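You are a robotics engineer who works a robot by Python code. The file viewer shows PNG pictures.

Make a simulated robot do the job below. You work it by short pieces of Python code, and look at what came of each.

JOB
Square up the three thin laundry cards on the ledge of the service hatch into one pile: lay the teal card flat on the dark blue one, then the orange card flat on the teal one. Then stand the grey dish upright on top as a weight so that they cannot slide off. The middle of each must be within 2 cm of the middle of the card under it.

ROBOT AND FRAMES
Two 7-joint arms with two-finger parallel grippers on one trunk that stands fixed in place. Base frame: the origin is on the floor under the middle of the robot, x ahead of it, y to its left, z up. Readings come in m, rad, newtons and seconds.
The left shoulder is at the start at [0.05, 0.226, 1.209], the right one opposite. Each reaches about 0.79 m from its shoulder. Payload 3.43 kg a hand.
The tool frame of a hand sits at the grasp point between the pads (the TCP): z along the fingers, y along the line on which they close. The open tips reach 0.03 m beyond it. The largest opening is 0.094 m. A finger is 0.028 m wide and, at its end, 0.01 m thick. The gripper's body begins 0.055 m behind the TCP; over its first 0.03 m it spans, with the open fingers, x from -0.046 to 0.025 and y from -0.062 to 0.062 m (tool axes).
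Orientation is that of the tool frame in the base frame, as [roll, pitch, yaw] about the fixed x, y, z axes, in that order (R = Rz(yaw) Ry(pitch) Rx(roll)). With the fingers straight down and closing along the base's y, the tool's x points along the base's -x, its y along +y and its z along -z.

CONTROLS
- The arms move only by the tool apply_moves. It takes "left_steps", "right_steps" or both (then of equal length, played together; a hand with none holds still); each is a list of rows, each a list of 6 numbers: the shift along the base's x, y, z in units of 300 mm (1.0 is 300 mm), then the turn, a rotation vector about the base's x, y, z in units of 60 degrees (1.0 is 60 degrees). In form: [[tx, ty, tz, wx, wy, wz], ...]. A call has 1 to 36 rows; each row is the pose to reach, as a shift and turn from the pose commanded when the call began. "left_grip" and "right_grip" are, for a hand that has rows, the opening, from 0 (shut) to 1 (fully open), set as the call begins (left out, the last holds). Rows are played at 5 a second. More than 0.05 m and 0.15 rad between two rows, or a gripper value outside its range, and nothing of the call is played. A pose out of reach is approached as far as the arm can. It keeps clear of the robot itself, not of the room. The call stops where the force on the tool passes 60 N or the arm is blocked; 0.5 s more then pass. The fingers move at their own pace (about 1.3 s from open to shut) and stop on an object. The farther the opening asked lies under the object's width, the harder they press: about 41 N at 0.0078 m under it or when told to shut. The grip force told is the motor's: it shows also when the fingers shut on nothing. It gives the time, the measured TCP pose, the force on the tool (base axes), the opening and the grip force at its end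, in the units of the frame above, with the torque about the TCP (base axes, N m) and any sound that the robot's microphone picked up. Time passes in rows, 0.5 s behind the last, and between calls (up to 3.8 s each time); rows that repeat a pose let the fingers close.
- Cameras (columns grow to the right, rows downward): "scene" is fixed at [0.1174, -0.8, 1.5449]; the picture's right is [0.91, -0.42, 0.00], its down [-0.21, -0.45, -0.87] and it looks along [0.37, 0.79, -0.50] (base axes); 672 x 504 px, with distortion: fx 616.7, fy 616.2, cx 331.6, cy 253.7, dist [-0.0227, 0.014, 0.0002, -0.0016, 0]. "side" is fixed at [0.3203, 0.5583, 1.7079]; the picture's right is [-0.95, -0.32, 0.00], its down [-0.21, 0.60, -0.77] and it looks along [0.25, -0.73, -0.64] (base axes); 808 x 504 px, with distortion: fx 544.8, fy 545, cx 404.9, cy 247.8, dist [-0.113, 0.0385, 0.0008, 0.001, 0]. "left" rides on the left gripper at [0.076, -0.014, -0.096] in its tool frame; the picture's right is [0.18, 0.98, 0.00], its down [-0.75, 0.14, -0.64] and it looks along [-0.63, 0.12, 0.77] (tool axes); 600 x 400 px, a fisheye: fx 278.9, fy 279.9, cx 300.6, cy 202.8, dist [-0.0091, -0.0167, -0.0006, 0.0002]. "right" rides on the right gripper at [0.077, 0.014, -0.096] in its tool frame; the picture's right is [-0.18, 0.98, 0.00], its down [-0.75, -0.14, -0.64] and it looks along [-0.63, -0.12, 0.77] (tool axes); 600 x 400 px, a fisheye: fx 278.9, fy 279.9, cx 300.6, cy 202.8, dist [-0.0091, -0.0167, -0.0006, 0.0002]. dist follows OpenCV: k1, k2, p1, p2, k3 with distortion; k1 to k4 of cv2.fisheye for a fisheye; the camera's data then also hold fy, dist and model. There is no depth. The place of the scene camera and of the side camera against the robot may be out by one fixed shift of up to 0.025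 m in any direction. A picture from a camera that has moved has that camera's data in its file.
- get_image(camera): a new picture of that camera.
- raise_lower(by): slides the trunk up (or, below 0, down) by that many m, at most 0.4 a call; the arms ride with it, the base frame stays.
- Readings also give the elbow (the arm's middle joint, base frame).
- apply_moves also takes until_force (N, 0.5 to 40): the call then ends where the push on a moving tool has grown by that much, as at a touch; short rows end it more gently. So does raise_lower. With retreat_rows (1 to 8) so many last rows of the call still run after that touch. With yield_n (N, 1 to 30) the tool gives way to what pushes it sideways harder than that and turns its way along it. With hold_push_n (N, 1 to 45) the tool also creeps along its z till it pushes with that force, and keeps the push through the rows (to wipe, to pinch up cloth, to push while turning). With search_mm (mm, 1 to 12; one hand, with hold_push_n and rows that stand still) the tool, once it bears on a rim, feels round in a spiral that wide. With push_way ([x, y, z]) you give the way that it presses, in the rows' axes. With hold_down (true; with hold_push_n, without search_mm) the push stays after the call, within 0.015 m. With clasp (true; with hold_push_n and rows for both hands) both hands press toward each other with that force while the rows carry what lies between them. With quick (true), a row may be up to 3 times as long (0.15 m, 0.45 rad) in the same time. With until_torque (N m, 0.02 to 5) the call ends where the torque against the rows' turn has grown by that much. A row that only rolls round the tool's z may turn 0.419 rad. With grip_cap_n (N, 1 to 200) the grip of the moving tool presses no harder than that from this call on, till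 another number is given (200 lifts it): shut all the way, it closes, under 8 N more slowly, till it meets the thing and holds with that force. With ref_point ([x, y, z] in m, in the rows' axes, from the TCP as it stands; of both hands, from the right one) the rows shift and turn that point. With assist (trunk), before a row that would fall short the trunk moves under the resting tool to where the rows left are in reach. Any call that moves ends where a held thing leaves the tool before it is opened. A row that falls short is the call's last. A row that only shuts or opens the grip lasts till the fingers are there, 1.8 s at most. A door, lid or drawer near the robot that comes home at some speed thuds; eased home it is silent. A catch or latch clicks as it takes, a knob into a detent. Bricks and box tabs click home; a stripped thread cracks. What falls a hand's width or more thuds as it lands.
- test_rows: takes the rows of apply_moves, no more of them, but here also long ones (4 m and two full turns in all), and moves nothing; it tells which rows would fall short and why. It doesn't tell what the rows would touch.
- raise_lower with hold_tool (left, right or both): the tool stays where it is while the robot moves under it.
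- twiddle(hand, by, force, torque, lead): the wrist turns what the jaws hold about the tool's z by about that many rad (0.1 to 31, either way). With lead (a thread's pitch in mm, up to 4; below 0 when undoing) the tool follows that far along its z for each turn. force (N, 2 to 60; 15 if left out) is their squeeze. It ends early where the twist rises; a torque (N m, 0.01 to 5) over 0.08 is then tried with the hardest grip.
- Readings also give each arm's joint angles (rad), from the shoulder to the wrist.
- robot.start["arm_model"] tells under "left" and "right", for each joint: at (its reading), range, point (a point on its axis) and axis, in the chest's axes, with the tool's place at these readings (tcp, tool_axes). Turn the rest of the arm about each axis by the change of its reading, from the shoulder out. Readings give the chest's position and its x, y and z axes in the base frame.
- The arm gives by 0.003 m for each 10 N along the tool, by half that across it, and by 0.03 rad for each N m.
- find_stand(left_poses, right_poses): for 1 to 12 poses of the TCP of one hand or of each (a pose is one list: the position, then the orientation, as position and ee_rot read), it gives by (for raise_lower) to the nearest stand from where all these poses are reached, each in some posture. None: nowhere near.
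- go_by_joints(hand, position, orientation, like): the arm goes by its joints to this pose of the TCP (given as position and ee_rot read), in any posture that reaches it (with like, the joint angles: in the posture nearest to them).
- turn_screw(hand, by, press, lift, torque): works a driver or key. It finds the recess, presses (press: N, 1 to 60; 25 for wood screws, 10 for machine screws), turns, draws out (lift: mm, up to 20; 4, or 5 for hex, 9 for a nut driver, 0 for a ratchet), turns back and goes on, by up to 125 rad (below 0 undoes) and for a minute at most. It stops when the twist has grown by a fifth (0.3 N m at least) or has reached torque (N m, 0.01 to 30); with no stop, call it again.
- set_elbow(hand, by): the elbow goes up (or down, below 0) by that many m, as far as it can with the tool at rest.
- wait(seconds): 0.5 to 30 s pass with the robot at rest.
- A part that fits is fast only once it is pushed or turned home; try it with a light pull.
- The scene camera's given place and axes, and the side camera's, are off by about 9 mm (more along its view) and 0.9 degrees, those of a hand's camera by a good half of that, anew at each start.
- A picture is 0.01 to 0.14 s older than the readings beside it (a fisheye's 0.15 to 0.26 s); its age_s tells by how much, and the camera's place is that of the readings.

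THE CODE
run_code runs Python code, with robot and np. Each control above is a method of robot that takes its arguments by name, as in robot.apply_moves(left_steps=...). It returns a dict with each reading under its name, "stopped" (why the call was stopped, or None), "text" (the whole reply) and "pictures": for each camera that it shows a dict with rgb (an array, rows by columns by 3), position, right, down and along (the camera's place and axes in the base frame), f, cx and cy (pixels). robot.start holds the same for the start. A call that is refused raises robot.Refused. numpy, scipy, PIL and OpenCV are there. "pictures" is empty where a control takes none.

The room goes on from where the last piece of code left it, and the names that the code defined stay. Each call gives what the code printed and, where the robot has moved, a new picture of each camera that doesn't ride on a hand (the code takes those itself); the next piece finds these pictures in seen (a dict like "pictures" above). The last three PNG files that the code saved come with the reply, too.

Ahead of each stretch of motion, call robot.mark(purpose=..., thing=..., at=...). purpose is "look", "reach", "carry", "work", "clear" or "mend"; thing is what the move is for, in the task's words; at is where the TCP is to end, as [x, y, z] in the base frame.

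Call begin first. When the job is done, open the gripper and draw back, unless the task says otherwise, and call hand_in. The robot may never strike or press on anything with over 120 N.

Request:
begin()

```text
The code runs in /workdir/runs/start0.
time: 0.0
left_position: [0.278, 0.06, 1.346]
left_ee_rot: [-3.139, 0.001, -3.141]
left_contact_force: [-0.4, 0.4, 0.0]
left_moment: [-0.02, 0.03, 0.0]
left_gripper_width: 0.0942
left_grip_force: 0.0
left_joint angles: [2.307, 0.394, -1.283, 1.669, -0.766, 1.976, -1.587]
left_elbow: [0.2588, 0.3261, 1.4055]
right_position: [0.3991, -0.2892, 1.2873]
right_ee_rot: [-3.14, -0.002, 3.14]
right_contact_force: [0.8, -0.2, -0.2]
right_moment: [-0.01, 0.0, 0.02]
right_gripper_width: 0.0938
right_grip_force: 0.1
right_joint angles: [-0.354, 2.382, 0.731, 1.6, 2.337, -1.724, 0.538]
right_elbow: [0.1428, -0.4237, 1.4155]
trunk travel left (down, up): [-0.237, 0.03]
chest position: [0.0, -0.0008, 1.2093]
chest axes: [[1.0, -0.0004, 0.0], [0.0004, 1.0, 0.0], [0.0, 0.0, 1.0]]
at 0 s; pictures: scene, side
```

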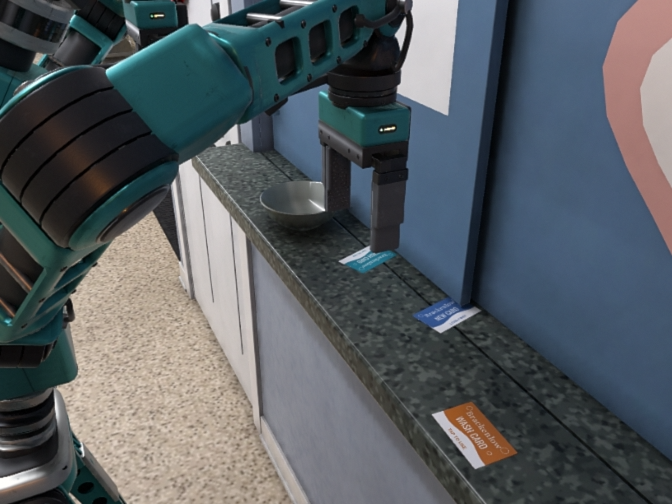

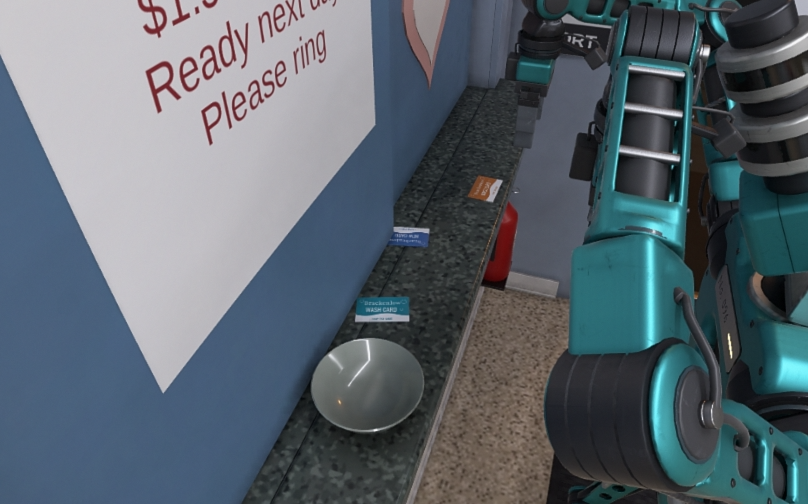

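```python
import numpy as np, cv2
from PIL import Image
print(robot.start.keys())
print(robot.start['arm_model'])
P0={}
for c in ['scene','side','left','right']:
    r=robot.get_image(camera=c)
    p=r['pictures'][c]; P0[c]=p
    print(c,{k:v for k,v in p.items() if k!='rgb'})
    Image.fromarray(p['rgb']).save(f'p0_{c}.png')
Image.fromarray(P0['left']['rgb']).resize((1200,800),Image.LANCZOS).save('l.png')
Image.fromarray(P0['right']['rgb']).resize((1200,800),Image.LANCZOS).save('r.png')
```

```text
dict_keys(['stopped', 'text', 'time', 'left_position', 'left_ee_rot', 'left_contact_force', 'left_moment', 'left_gripper_width', 'left_grip_force', 'left_joint angles', 'left_elbow', 'right_position', 'right_ee_rot', 'right_contact_force', 'right_moment', 'right_gripper_width', 'right_grip_force', 'right_joint angles', 'right_elbow', 'trunk travel left (down, up)', 'chest position', 'chest axes', 'pictures', 'arm_model'])
{'left': {'at': [2.3075, 0.39532, -1.28212, 1.66923, -0.76603, 1.97589, -1.58598], 'range': [[-1.15192, 2.96706], [-0.40143, 2.56563], [-2.56563, 2.56563], [0.03491, 2.51327], [-2.86234, 2.86234], [-2.00713, 2.00713], [-3.00197, 3.00197]], 'point': [[0.05, 0.1612, 0.0], [0.05, 0.2256, 0.0], [0.1123, 0.2607, 0.0565], [0.2593, 0.3249, 0.1975], [0.2744, 0.2444, 0.248], [0.2773, 0.0609, 0.3271], [0.2774, 0.0608, 0.2721]], 'axis': [[0.0, -1.0, 0.0], [-0.6718, 0.0, 0.7407], [-0.6836, -0.3851, -0.62], [0.7252, -0.2628, -0.6364], [-0.0145, 0.9182, -0.3957], [0.9999, 0.0159, 0.0004], [-0.0004, 0.0018, 1.0]], 'slides': [False, False, False, False, False, False, False], 'tcp': [0.2774, 0.0605, 0.1371], 'tool_axes': [[-1.0, -0.0008, -0.0004], [-0.0008, 1.0, -0.0018], [0.0004, -0.0018, -1.0]]}, 'right': {'at': [-0.35413, 2.38255, 0.73199, 1.60064, 2.33734, -1.72421, 0.53756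], 'range': [[-1.15192, 2.96706], [-0.40143, 2.56563], [-2.56563, 2.56563], [0.03491, 2.51327], [-2.86234, 2.86234], [-2.00713, 2.00713], [-3.00197, 3.00197]], 'point': [[0.05, -0.1612, 0.0], [0.05, -0.2256, 0.0], [0.0729, -0.2883, 0.062], [0.1436, -0.425, 0.2102], [0.229, -0.3909, 0.2383], [0.3988, -0.2899, 0.2689], [0.3988, -0.2899, 0.2139]], 'axis': [[0.0, -1.0, 0.0], [-0.9379, 0.0, 0.3468], [0.2516, -0.6882, 0.6805], [-0.4494, 0.5397, 0.7119], [0.8493, 0.5053, 0.153], [0.5113, -0.8594, -0.0001], [0.0002, 0.0002, -1.0]], 'slides': [False, False, False, False, False, False, False], 'tcp': [0.3988, -0.2899, 0.0789], 'tool_axes': [[-1.0, 0.0009, -0.0002], [0.0009, 1.0, 0.0002], [0.0002, 0.0002, -1.0]]}}
scene {'position': array([ 0.1174, -0.8   ,  1.5449]), 'right': array([ 0.9055, -0.4244,  0.    ]), 'down': array([-0.2104, -0.4489, -0.8684]), 'along': array([ 0.3685,  0.7864, -0.4958]), 'f': 616.7, 'cx': 331.6, 'cy': 253.7, 'fy': 616.2, 'dist': array([-0.0227,  0.014 ,  0.0002, -0.0016,  0.    ]), 'model': 'radial', 'age_s': 0.043}
side {'position': array([0.3203, 0.5583, 1.7079]), 'right': array([-0.9459, -0.3244,  0.    ]), 'down': array([-0.2067,  0.6026, -0.7708]), 'along': array([ 0.2501, -0.7291, -0.6371]), 'f': 544.8, 'cx': 404.9, 'cy': 247.8, 'fy': 545.0, 'dist': array([-0.113 ,  0.0385,  0.0008,  0.001 ,  0.    ]), 'model': 'radial', 'age_s': 0.07}
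left {'position': array([0.2014, 0.0476, 1.4421]), 'right': array([-0.1852,  0.9827, -0.0031]), 'down': array([0.7534, 0.144 , 0.6416]), 'along': array([ 0.631 ,  0.1165, -0.767 ]), 'f': 278.9, 'cx': 300.6, 'cy': 202.8, 'fy': 279.9, 'dist': array([-0.0091, -0.0167, -0.0006,  0.0002]), 'model': 'fisheye', 'age_s': 0.217}
right {'position': array([ 0.3223, -0.2759,  1.3835]), 'right': array([ 1.862e-01,  9.826e-01, -7.000e-04]), 'down': array([ 0.7532, -0.1423,  0.6423]), 'along': array([ 0.6309, -0.1201, -0.7664]), 'f': 278.9, 'cx': 300.6, 'cy': 202.8, 'fy': 279.9, 'dist': array([-0.0091, -0.0167, -0.0006,  0.0002]), 'model': 'fisheye', 'age_s': 0.178}
at 0 s; pictures: p0_right.png, l.png, r.png
```

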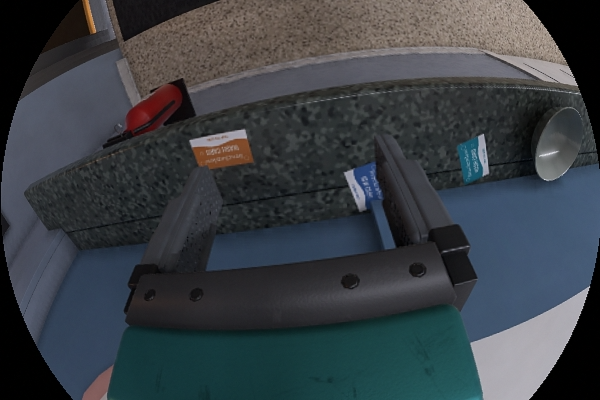

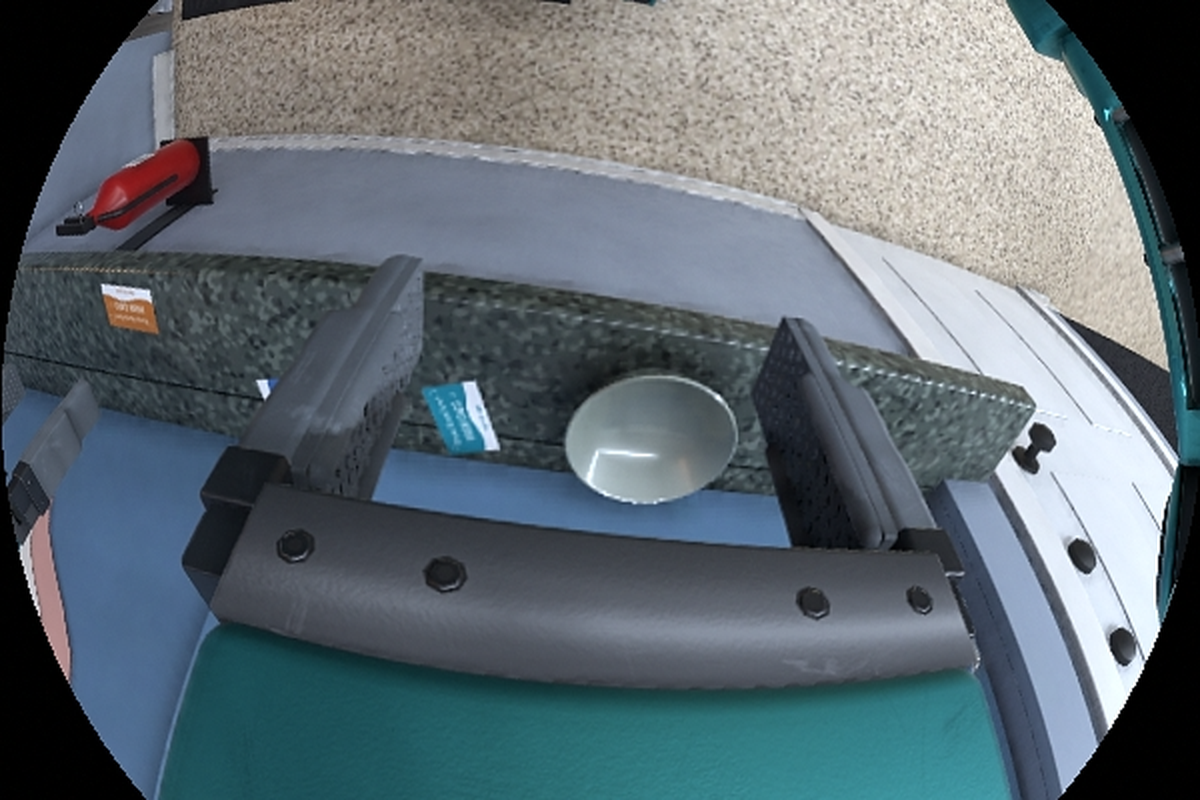

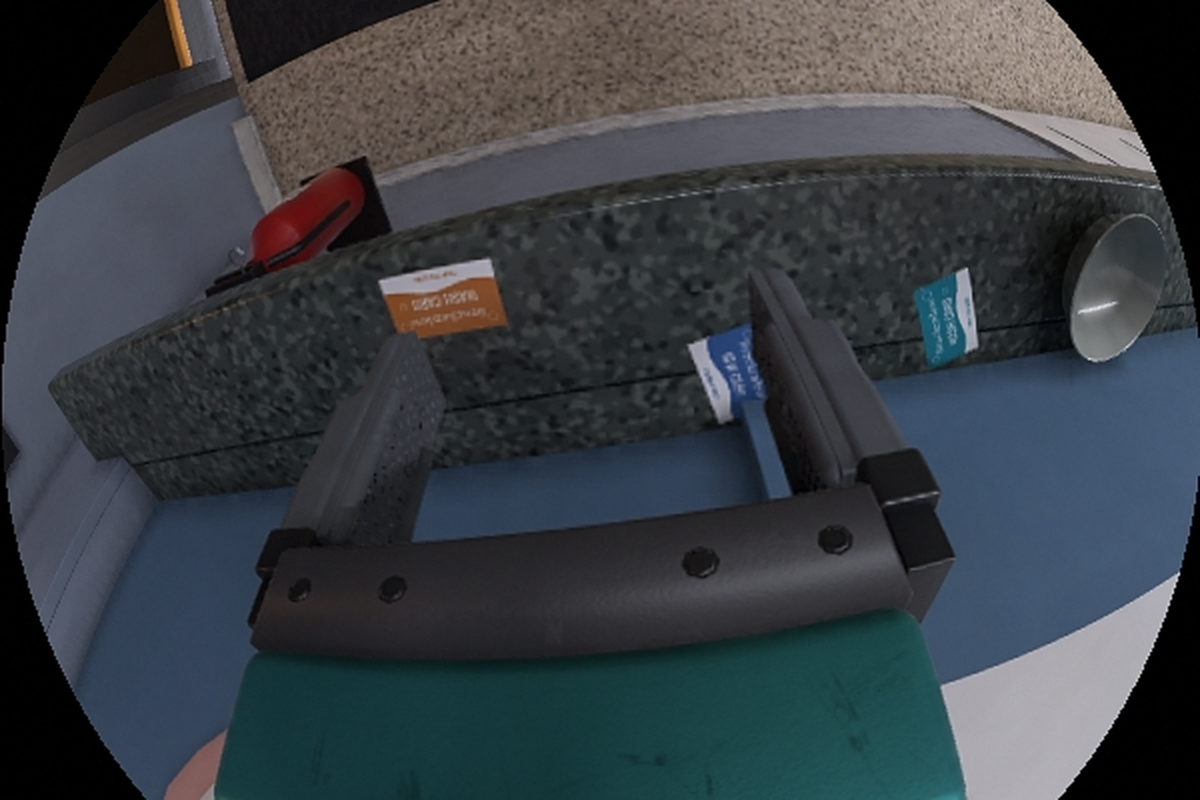

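```python
def crop(p,x0,y0,x1,y1,s,name,grid=True,step=10):
    im=p['rgb'] if isinstance(p,dict) else p
    a=cv2.resize(im[y0:y1,x0:x1],None,fx=s,fy=s,interpolation=cv2.INTER_CUBIC)
    a=np.ascontiguousarray(a)
    if grid:
        for x in range((x0//step+1)*step,x1,step):
            X=int((x-x0+0.5)*s); cv2.line(a,(X,0),(X,8),(255,255,0),1); cv2.putText(a,str(x),(X-12,20),0,0.35,(255,255,0),1)
        for y in range((y0//step+1)*step,y1,step):
            Y=int((y-y0+0.5)*s); cv2.line(a,(0,Y),(8,Y),(255,255,0),1); cv2.putText(a,str(y),(10,Y+4),0,0.35,(255,255,0),1)
    Image.fromarray(a).save(name)
crop(P0['scene'],320,220,520,360,6,'a.png')
crop(P0['side'],300,150,540,450,4,'b.png')
crop(P0['right'],320,110,520,250,6,'c.png')
```

```text
at 0 s; pictures: a.png, b.png, c.png
```

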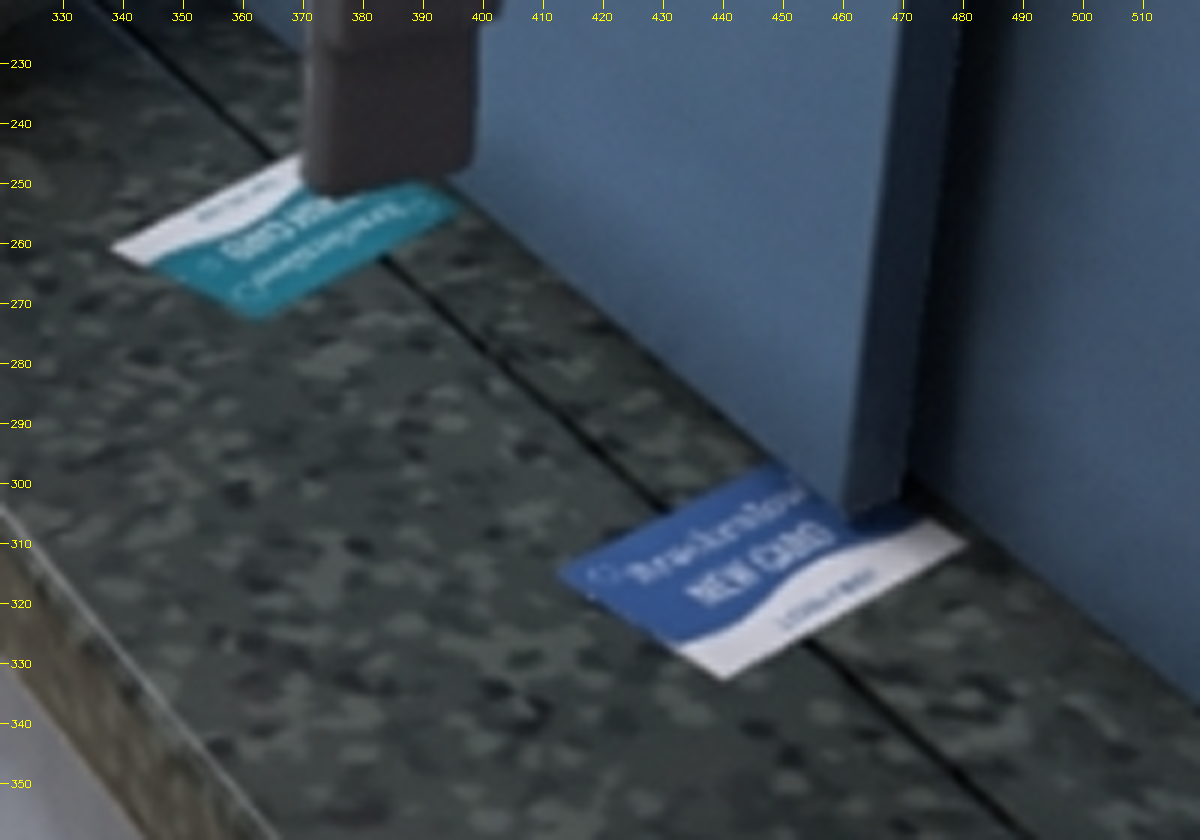

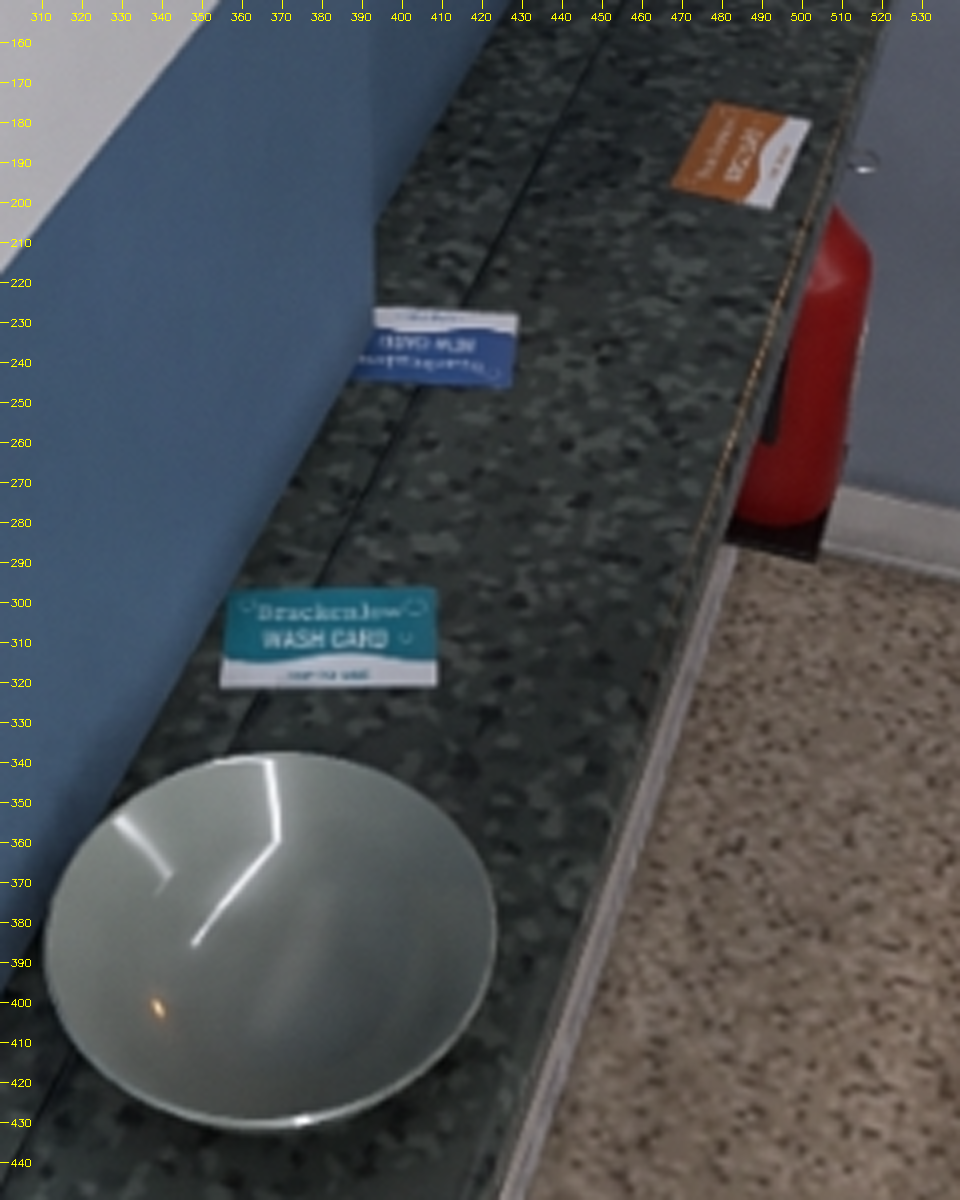

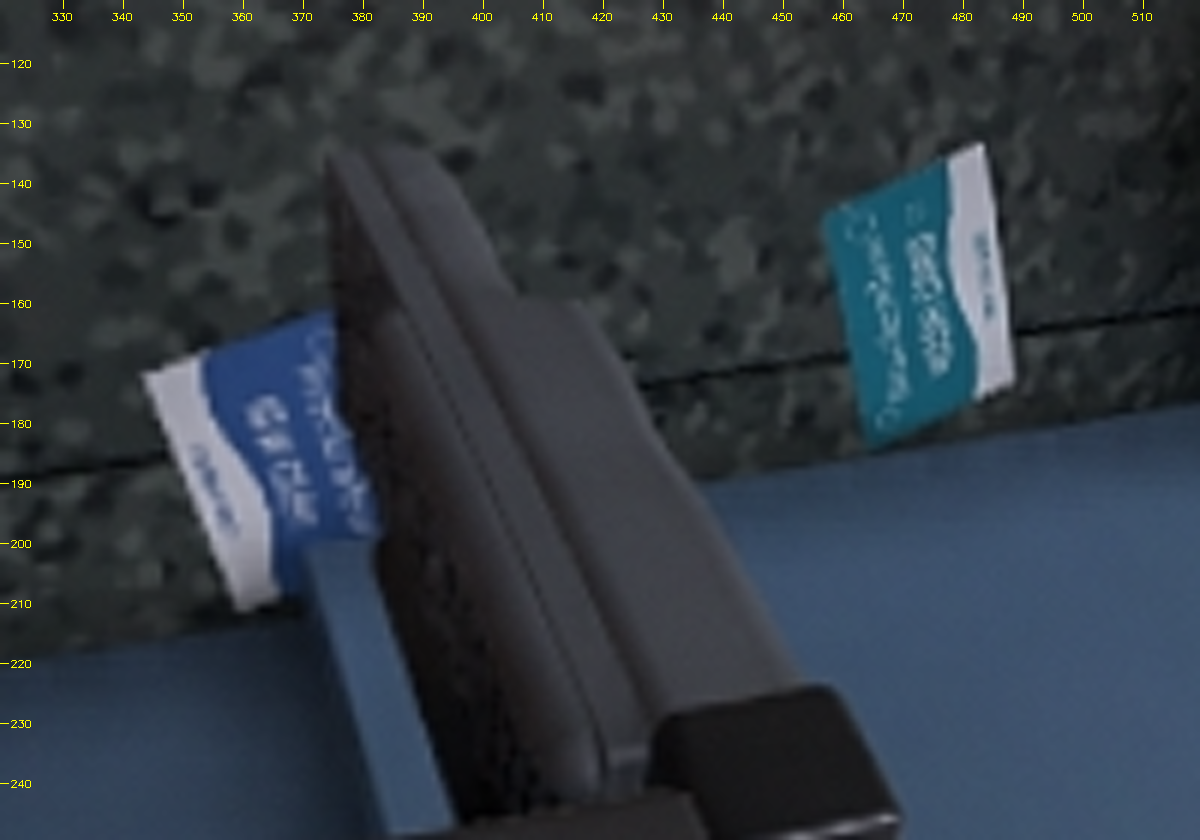

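```python
crop(P0['scene'],400,380,560,490,7,'a.png')
crop(P0['left'],30,110,280,260,5,'b.png')
crop(P0['right'],160,100,290,190,9,'c.png')
def camR(p): return np.array([p['right'],p['down'],p['along']],float)
def K(p): return np.array([[p['f'],0,p['cx']],[0,p['fy'],p['cy']],[0,0,1.]])
def ray(p,uv):
    uv=np.array(uv,float).reshape(-1,1,2)
    if p['model']=='fisheye': n=cv2.fisheye.undistortPoints(uv,K(p),np.array(p['dist'],float))
    else: n=cv2.undistortPoints(uv,K(p),np.array(p['dist'],float))
    n=n.reshape(-1,2); d=np.c_[n,np.ones(len(n))]@camR(p)
    return d/np.linalg.norm(d,axis=1)[:,None]
def proj(p,X):
    X=np.array(X,float).reshape(-1,3); c=(X-p['position'])@camR(p).T
    if p['model']=='fisheye':
        r=np.hypot(c[:,0],c[:,1]); th=np.arctan2(r,c[:,2]); k=p['dist']
        td=th*(1+k[0]*th**2+k[1]*th**4+k[2]*th**6+k[3]*th**8)
        s=td/np.maximum(r,1e-12)
        return np.c_[p['f']*c[:,0]*s+p['cx'],p['fy']*c[:,1]*s+p['cy']]
    return cv2.projectPoints(c,np.zeros(3),np.zeros(3),K(p),np.array(p['dist'],float))[0].reshape(-1,2)
def onz(p,uv,z):
    d=ray(p,uv); t=(z-p['position'][2])/d[:,2]; return p['position']+d*t[:,None]
def tri(obs):
    A=np.zeros((3,3));b=np.zeros(3)
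    for p,uv in obs:
        d=ray(p,uv)[0];M=np.eye(3)-np.outer(d,d);A+=M;b+=M@p['position']
    X=np.linalg.solve(A,b)
    return X,[np.round(proj(p,X)[0]-uv,1) for p,uv in obs]
np.set_printoptions(precision=4,suppress=True)
```

```text
at 0 s; pictures: a.png, b.png, c.png
```

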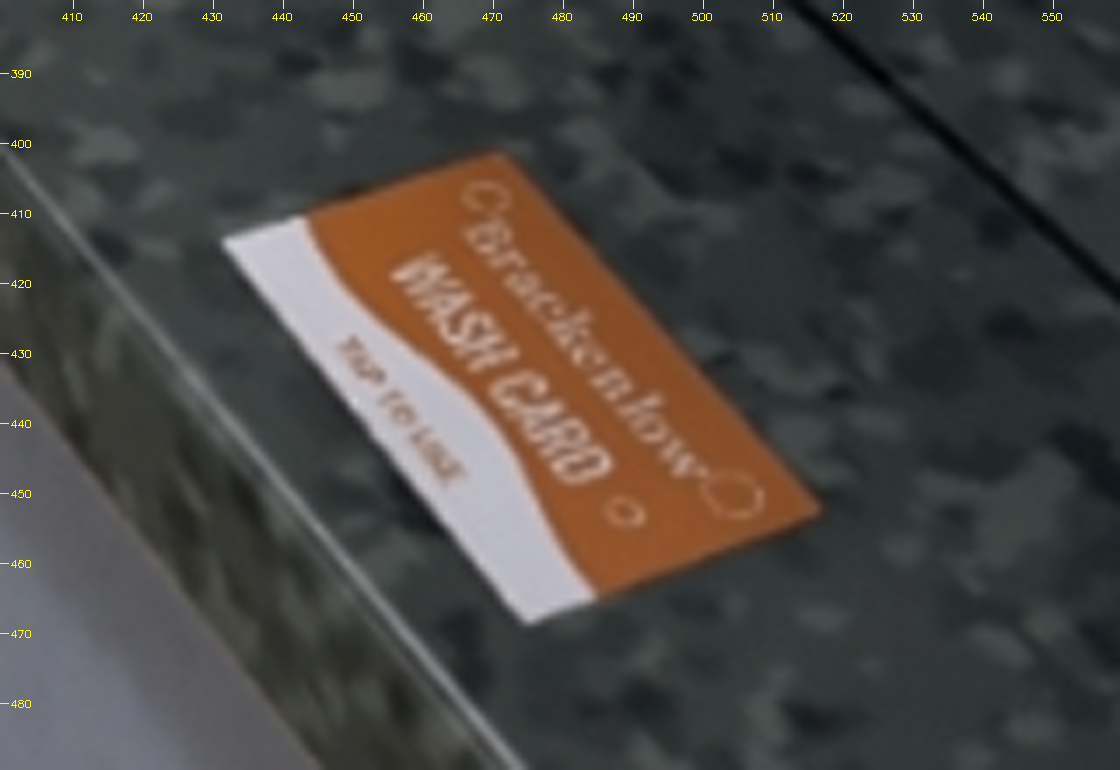

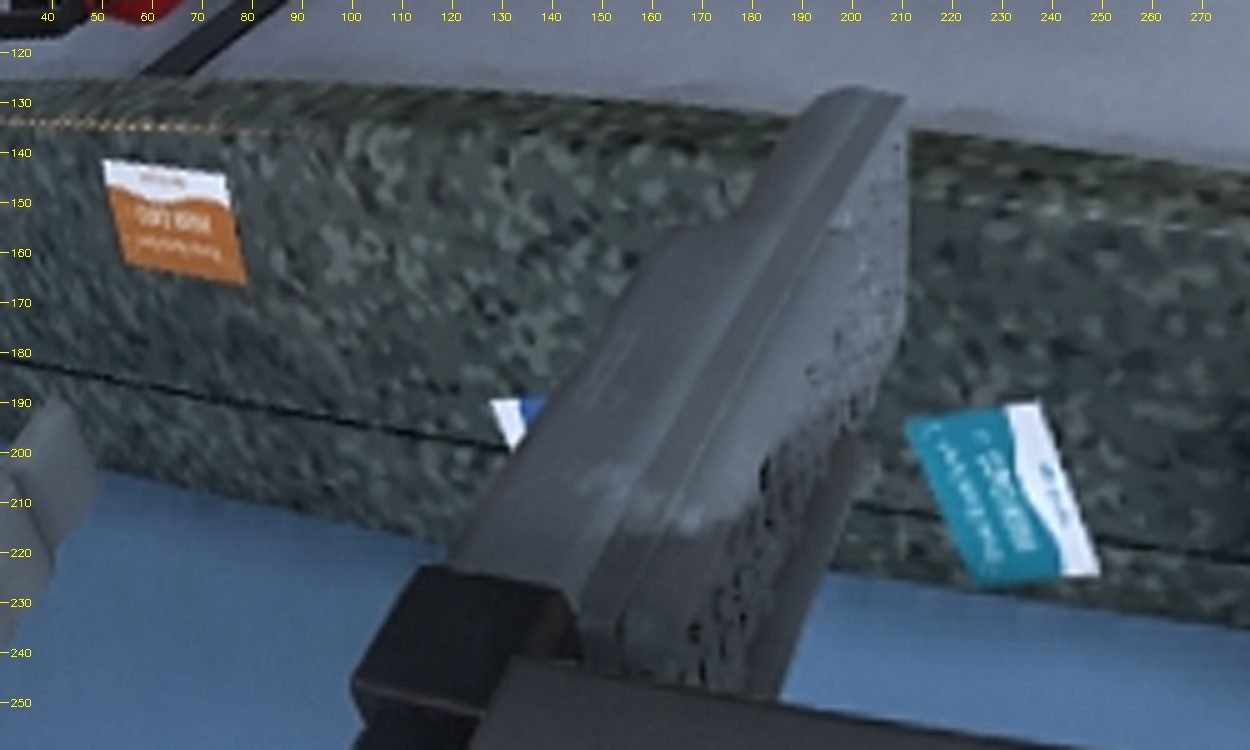

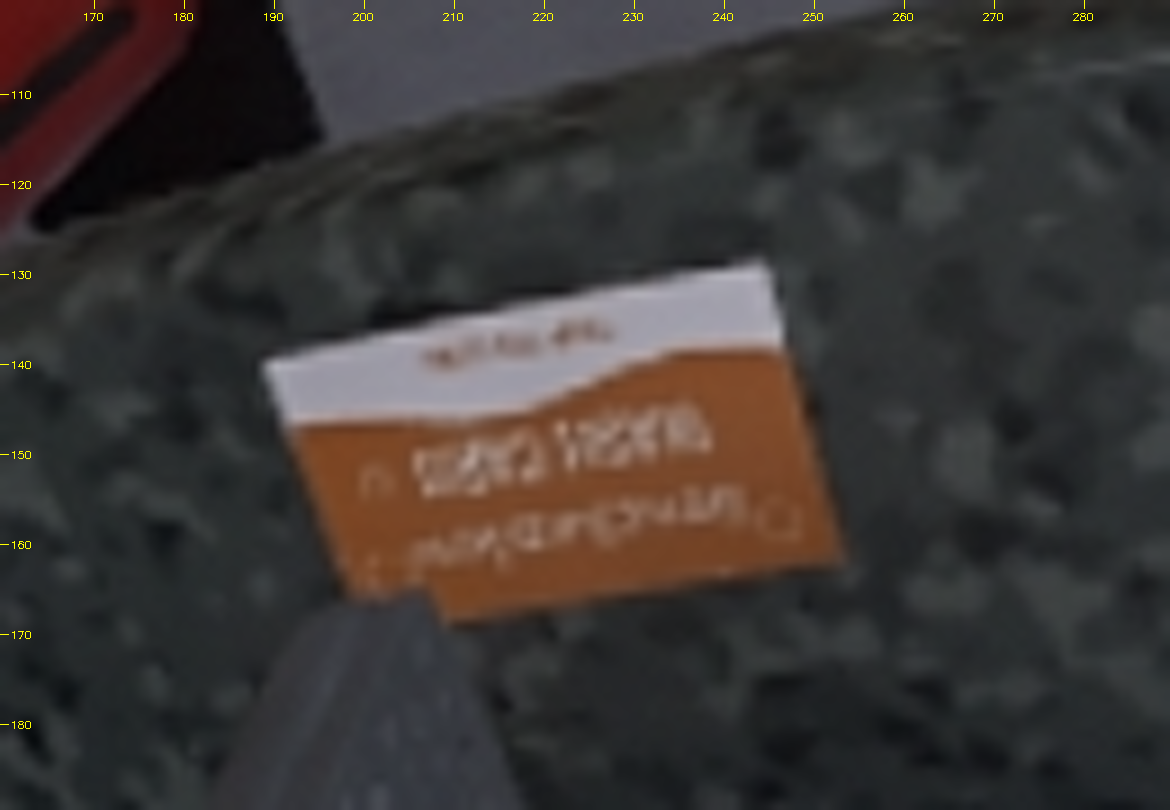

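```python
from scipy.optimize import least_squares
from scipy.spatial.transform import Rotation as Rot
obs={'scene':{'oBL':(430.9,413.8),'oTL':(470.9,400.8),'oTR':(517.1,452.6),'oBR':(474.6,468.9),'tBR':(337.5,260.7),'tTR':(362.3,273.3),'tTL':(396.3,254.3),'bTL':(411.7,314.7),'bBL':(440.2,332.8),'bBR':(480.7,309.7)},
'side':{'oBL':(492.75,201.75),'oBR':(502.25,179.5),'oTR':(478.5,174.75),'oTL':(467,196.5),'tTL':(356.5,297),'tTR':(408.5,296.25),'tBR':(409,321),'tBL':(354.5,321.5),'bBL':(428.75,227.75),'bTL':(427.5,246.5)},
'left':{'oBR':(50.1,141.3),'oBL':(74.7,144.3),'oTL':(78.9,166.5),'oTR':(54.5,162.1),'tTR':(210.3,193.1),'tBR':(237.1,189.9),'tBL':(249.5,224.5),'tTL':(224.5,226.7),'bBL':(127.5,189.3)},
'right':{'oBR':(188.6,139.7),'oBL':(244.6,128.4),'oTL':(253.5,162.3),'tTR':(456.3,145.3),'tBR':(483.2,133.2),'tBL':(488.8,173.2),'tTL':(464.3,184),'bBL':(343.2,171.7),'bBR':(359.5,211.7)}}
names=sorted({k for c in obs for k in obs[c]})
for n in names:
    o=[(P0[c],obs[c][n]) for c in obs if n in obs[c]]
    if len(o)>1: print(n,*tri(o))
def adj(p,d):
    q=dict(p); R=Rot.from_rotvec(d[3:6]).as_matrix()
    q['position']=p['position']+d[:3]
    for k in ['right','down','along']: q[k]=R@p[k]
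    return q
SG={'TL':(-1,1),'TR':(1,1),'BR':(1,-1),'BL':(-1,-1)}
def corner(c,n,z,L=0.0856,W=0.054):
    a,b=SG[n]; return np.array([c[0]+a*L/2*np.cos(c[2])-b*W/2*np.sin(c[2]),c[1]+a*L/2*np.sin(c[2])+b*W/2*np.cos(c[2]),z])
cams=list(obs)
def res(x,fixL):
    z,L,W=x[:3]; cs={'o':x[3:6],'t':x[6:9],'b':x[9:12]}; r=[]
    for i,c in enumerate(cams):
        d=x[15+6*i:21+6*i].copy()
        r+=list(d[:3]/(0.006 if i<2 else 0.003))+list(d[3:]/(0.009 if i<2 else 0.005))
        if i<2: d[:3]+=x[12:15]
        p=adj(P0[c],d)
        for n,uv in obs[c].items(): r+=list((proj(p,corner(cs[n[0]],n[1:],z,L,W))[0]-uv)/0.4)
    r+=list(x[12:15]/0.012)
    if fixL: r+=[(L-0.0856)/0.0003,(W-0.054)/0.0003]
    return np.array(r)
x0=np.r_[1.05,0.0856,0.054,0.48,-0.38,-1.57,0.55,0.0,3.4,0.57,-0.2,0.2,np.zeros(27)]
for fx in [False,True]:
    s=least_squares(res,x0,args=(fx,)); sd=np.sqrt(np.diag(np.linalg.inv(s.jac.T@s.jac)))
    print(s.cost,s.x[:15],sd[:15]); print(s.x[15:].reshape(4,6))
```

```text
bBL [ 0.5484 -0.2547  1.0487] [array([ 8.7, -8.7]), array([0.6, 5.3]), array([-3.5, -3.5]), array([ 1.2, -2.2])]
bBR [ 0.6226 -0.2375  1.0477] [array([ 4.6, -4.7]), array([-0.6, -5.8])]
bTL [ 0.5292 -0.2079  1.0469] [array([ 6.5, -4. ]), array([4.3, 3.7])]
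oBL [ 0.4514 -0.3783  1.0503] [array([  9.2, -10.8]), array([-1.8,  5.6]), array([-3.4, -3.2]), array([-2.4, -4. ])]
oBR [ 0.4484 -0.4642  1.0513] [array([  9.9, -12.6]), array([-1.9,  6.4]), array([-3. , -2.8]), array([-4., -3.])]
oTL [ 0.5055 -0.3804  1.0508] [array([  9., -11.]), array([-0.9,  5.2]), array([-2.9, -3.3]), array([-1.7, -3.1])]
oTR [ 0.4999 -0.4681  1.0522] [array([  9.5, -10.6]), array([-0.5,  5.7]), array([-3.3, -3.7])]
tBL [0.5996 0.01   1.044 ] [array([-2.1,  1.5]), array([-3.4, -2.1]), array([2.8, 0.9])]
tBR [ 0.5109 -0.0186  1.0427] [array([ 9.2, -5.4]), array([0.1, 3.4]), array([-3.5, -5.2]), array([ 3.9, -4.1])]
tTL [ 0.6095 -0.0402  1.0439] [array([ 9.2, -6.3]), array([2.1, 4.2]), array([-2.6, -4.6]), array([ 3.6, -2. ])]
tTR [ 0.5285 -0.0702  1.0436] [array([ 8.8, -6.2]), array([0.5, 4.2]), array([-3.7, -4.4]), array([ 3.3, -3.6])]
22.438846087106583 [ 1.0334  0.0885  0.0554  0.491  -0.4256 -1.613   0.5748 -0.0226  3.4821
  0.601  -0.2155  0.2386  0.0101 -0.0091 -0.003 ] [0.0033 0.0006 0.0004 0.0029 0.0031 0.0047 0.0031 0.0026 0.0053 0.0032
 0.0026 0.0069 0.0052 0.0047 0.0057]
[[ 0.0015 -0.0038  0.0063  0.0068 -0.0037 -0.0082]
 [ 0.0011  0.0015 -0.007   0.0183 -0.0006  0.0033]
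 [ 0.0008 -0.0006 -0.0034  0.0043  0.0044  0.0008]
 [-0.0014  0.0011  0.0035  0.0047 -0.0005  0.0008]]
32.13972882977734 [ 1.0412  0.0861  0.0541  0.4857 -0.4192 -1.6128  0.5678 -0.0241  3.4818
  0.5932 -0.2135  0.2385  0.0121 -0.0086 -0.0094] [0.0027 0.0003 0.0002 0.0026 0.0027 0.0047 0.0027 0.0025 0.0053 0.0027
 0.0025 0.007  0.0051 0.0047 0.0055]
[[ 0.004   0.0094  0.0065  0.0104 -0.0031 -0.0066]
 [-0.001  -0.0115 -0.0088  0.0159  0.0004  0.0019]
 [ 0.0017 -0.0026 -0.0039  0.003   0.0047 -0.0005]
 [-0.0025  0.0031  0.0045  0.0075  0.0017  0.0019]]
at 0 s; pictures: none, as the robot has not moved
```

```python
s=least_squares(res,x0,args=(False,)); X0=s.x.copy()
DC={}
for i,c in enumerate(cams):
    d=X0[15+6*i:21+6*i].copy()
    if i<2:d[:3]+=X0[12:15]
    DC[c]=d
A0={c:adj(P0[c],DC[c]) for c in cams}
Z=X0[0]
def top(p,z,xr=(0.38,0.72),yr=(-0.55,0.3),s=1500,name=None,g=0.05):
    W=int((yr[1]-yr[0])*s);H=int((xr[1]-xr[0])*s)
    u,v=np.meshgrid(np.arange(W),np.arange(H))
    X=np.stack([xr[1]-v/s,yr[1]-u/s,np.full(u.shape,z)],-1).reshape(-1,3)
    uv=proj(p,X).reshape(H,W,2).astype(np.float32)
    a=cv2.remap(p['rgb'],uv[...,0],uv[...,1],cv2.INTER_CUBIC)
    a=np.ascontiguousarray((255*(a/255.)**0.75).astype(np.uint8))
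    for x in np.arange(np.ceil(xr[0]/g)*g,xr[1],g):
        V=int(round((xr[1]-x)*s)); cv2.line(a,(0,V),(15,V),(255,255,0),1); cv2.putText(a,'%.2f'%x,(17,V+4),0,0.4,(255,255,0),1)
        for y in np.arange(np.ceil(yr[0]/g)*g,yr[1],g): cv2.circle(a,(int(round((yr[1]-y)*s)),V),1,(255,255,0),-1)
    for y in np.arange(np.ceil(yr[0]/g)*g,yr[1],g):
        U=int(round((yr[1]-y)*s)); cv2.line(a,(U,0),(U,10),(255,255,0),1); cv2.putText(a,'%.2f'%y,(U-18,22),0,0.4,(255,255,0),1)
    if name: Image.fromarray(a).save(name)
    return a
Image.fromarray(np.vstack([top(A0['scene'],Z),top(A0['side'],Z)])).save('a.png')
Image.fromarray(np.vstack([top(A0['left'],Z),top(A0['right'],Z)])).save('b.png')
crop(P0['scene'],230,150,370,260,8,'c.png')
```

```text
at 0 s; pictures: a.png, b.png, c.png
```

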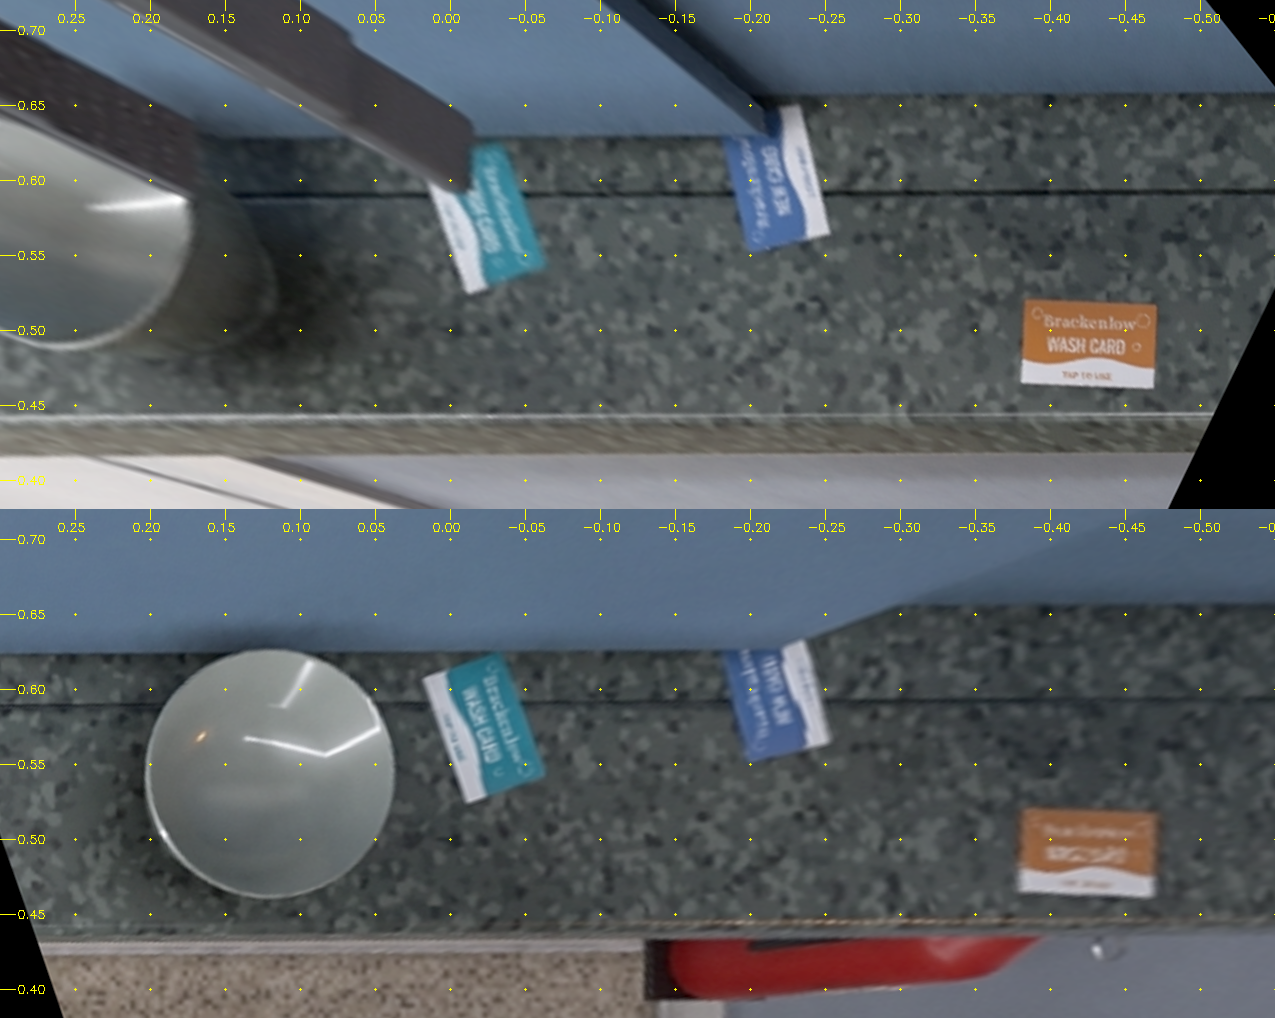

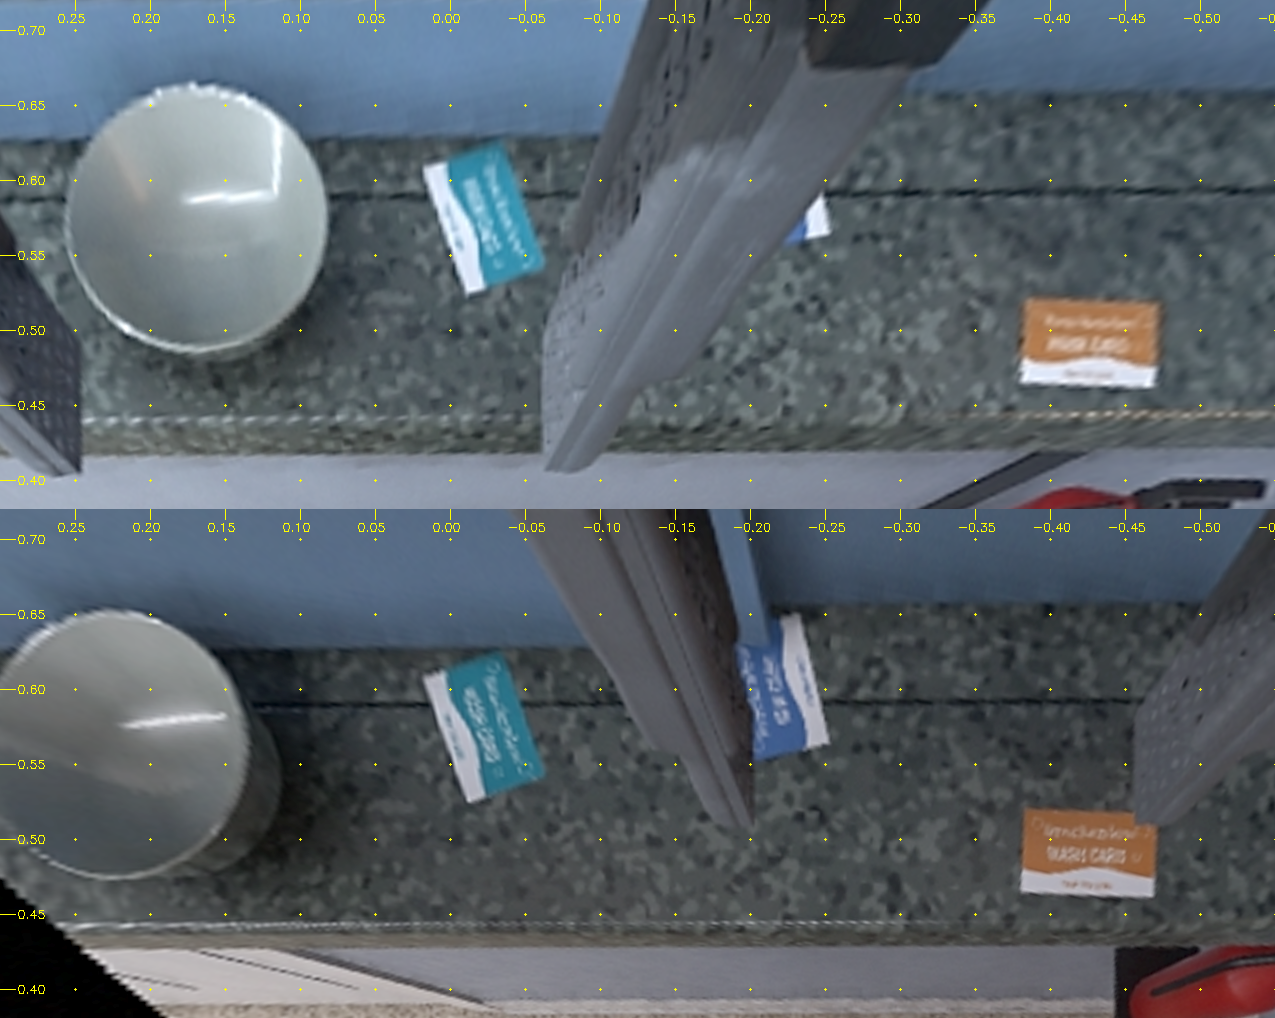

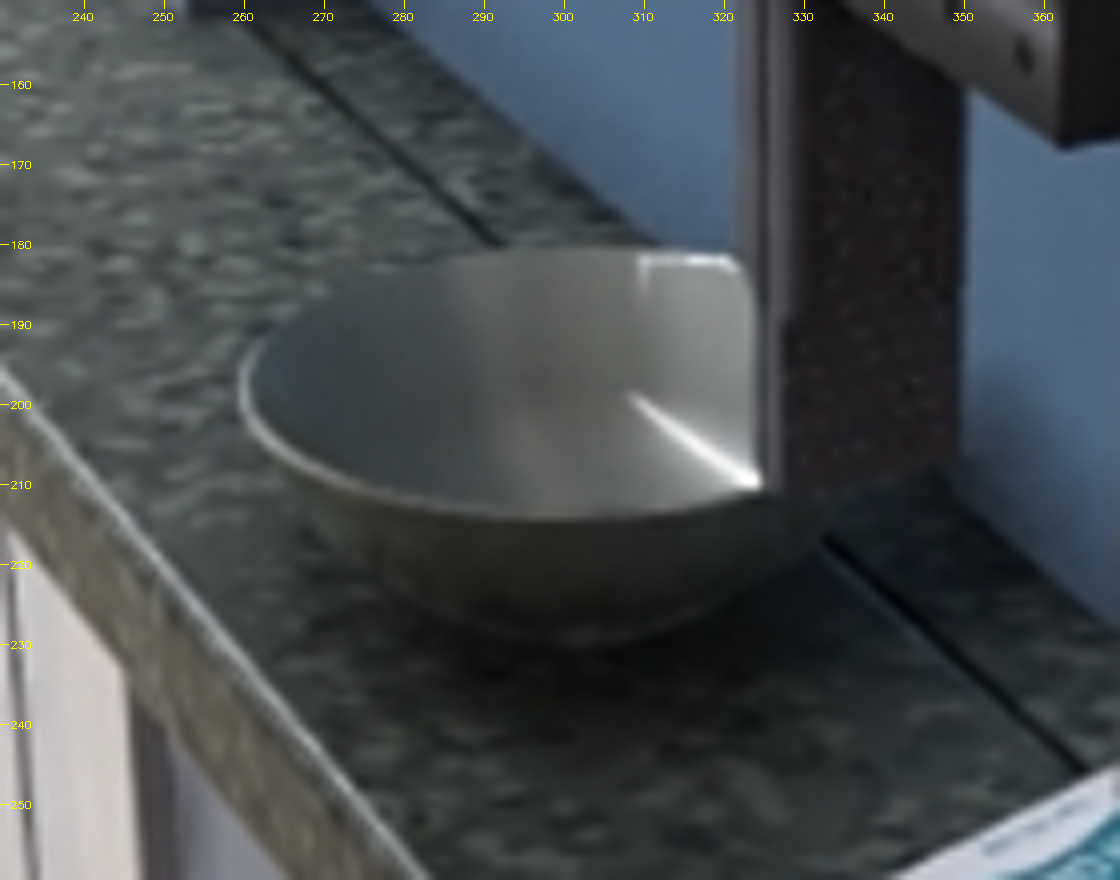

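```python
# rim circles as seen on the ledge plane (centre x,y,radius)
circ={'side':(0.72-((650+898)/2-510)/1500,0.3-(145+395)/2/1500,124.5/1500),'left':(0.72-(85+353)/2/1500,0.3-(66+329)/2/1500,132.5/1500),'right':(0.72-((610+880)/2-510)/1500,0.3-(250-135)/1500,135/1500)}
def rr(x):
    r=[]
    for c,(a,b,R) in circ.items():
        C=A0[c]['position'];k=(C[2]-Z)/(C[2]-x[2])
        r+=[C[0]+(x[0]-C[0])*k-a,C[1]+(x[1]-C[1])*k-b,x[3]*k-R]
    return r
sd=least_squares(rr,[0.53,0.15,1.08,0.07]);print(sd.x,sd.fun,sd.x[2]-Z)
DISH=sd.x
crop(P0['scene'],280,0,460,270,4,'a.png')
crop(P0['left'],350,140,470,290,7,'b.png')
crop(P0['side'],480,0,640,170,6,'c.png')
# widths of the right hand against its axis, from the scene camera
p=A0['scene'];T=np.array(robot.start['right_position'])
n=T-p['position'];n[2]=0;n/=np.linalg.norm(n);lat=np.array([n[1],-n[0],0])
for uv in [(413,30),(400,75),(328,75),(410,110),(319,95),(398,250),(371,252),(403,10)]:
    d=ray(p,uv)[0];X=p['position']+d*((T-p['position'])@n)/(d@n);print(uv,'lat',(X-T)@lat,'dz',X[2]-T[2])
```

```text
[0.5283 0.1528 1.0836 0.0771] [ 0.0004  0.0003  0.0004  0.0004 -0.0005 -0.0003 -0.0007  0.0003 -0.0001] 0.0502426952867967
(413, 30) lat 0.056706508056054886 dz 0.16517106824276429
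(400, 75) lat 0.047010984760063254 dz 0.1245197581696742
(328, 75) lat -0.020836577831852936 dz 0.12391881755543466
(410, 110) lat 0.058428089090514584 dz 0.09111889782869009
(319, 95) lat -0.029538468677837132 dz 0.10485029479768748
(398, 250) lat 0.0549002051616117 dz -0.06379076425312302
(371, 252) lat 0.025608226370138105 dz -0.06678409037825062
(403, 10) lat 0.04669301480738057 dz 0.1822778629368511
at 0 s; pictures: a.png, b.png, c.png
```

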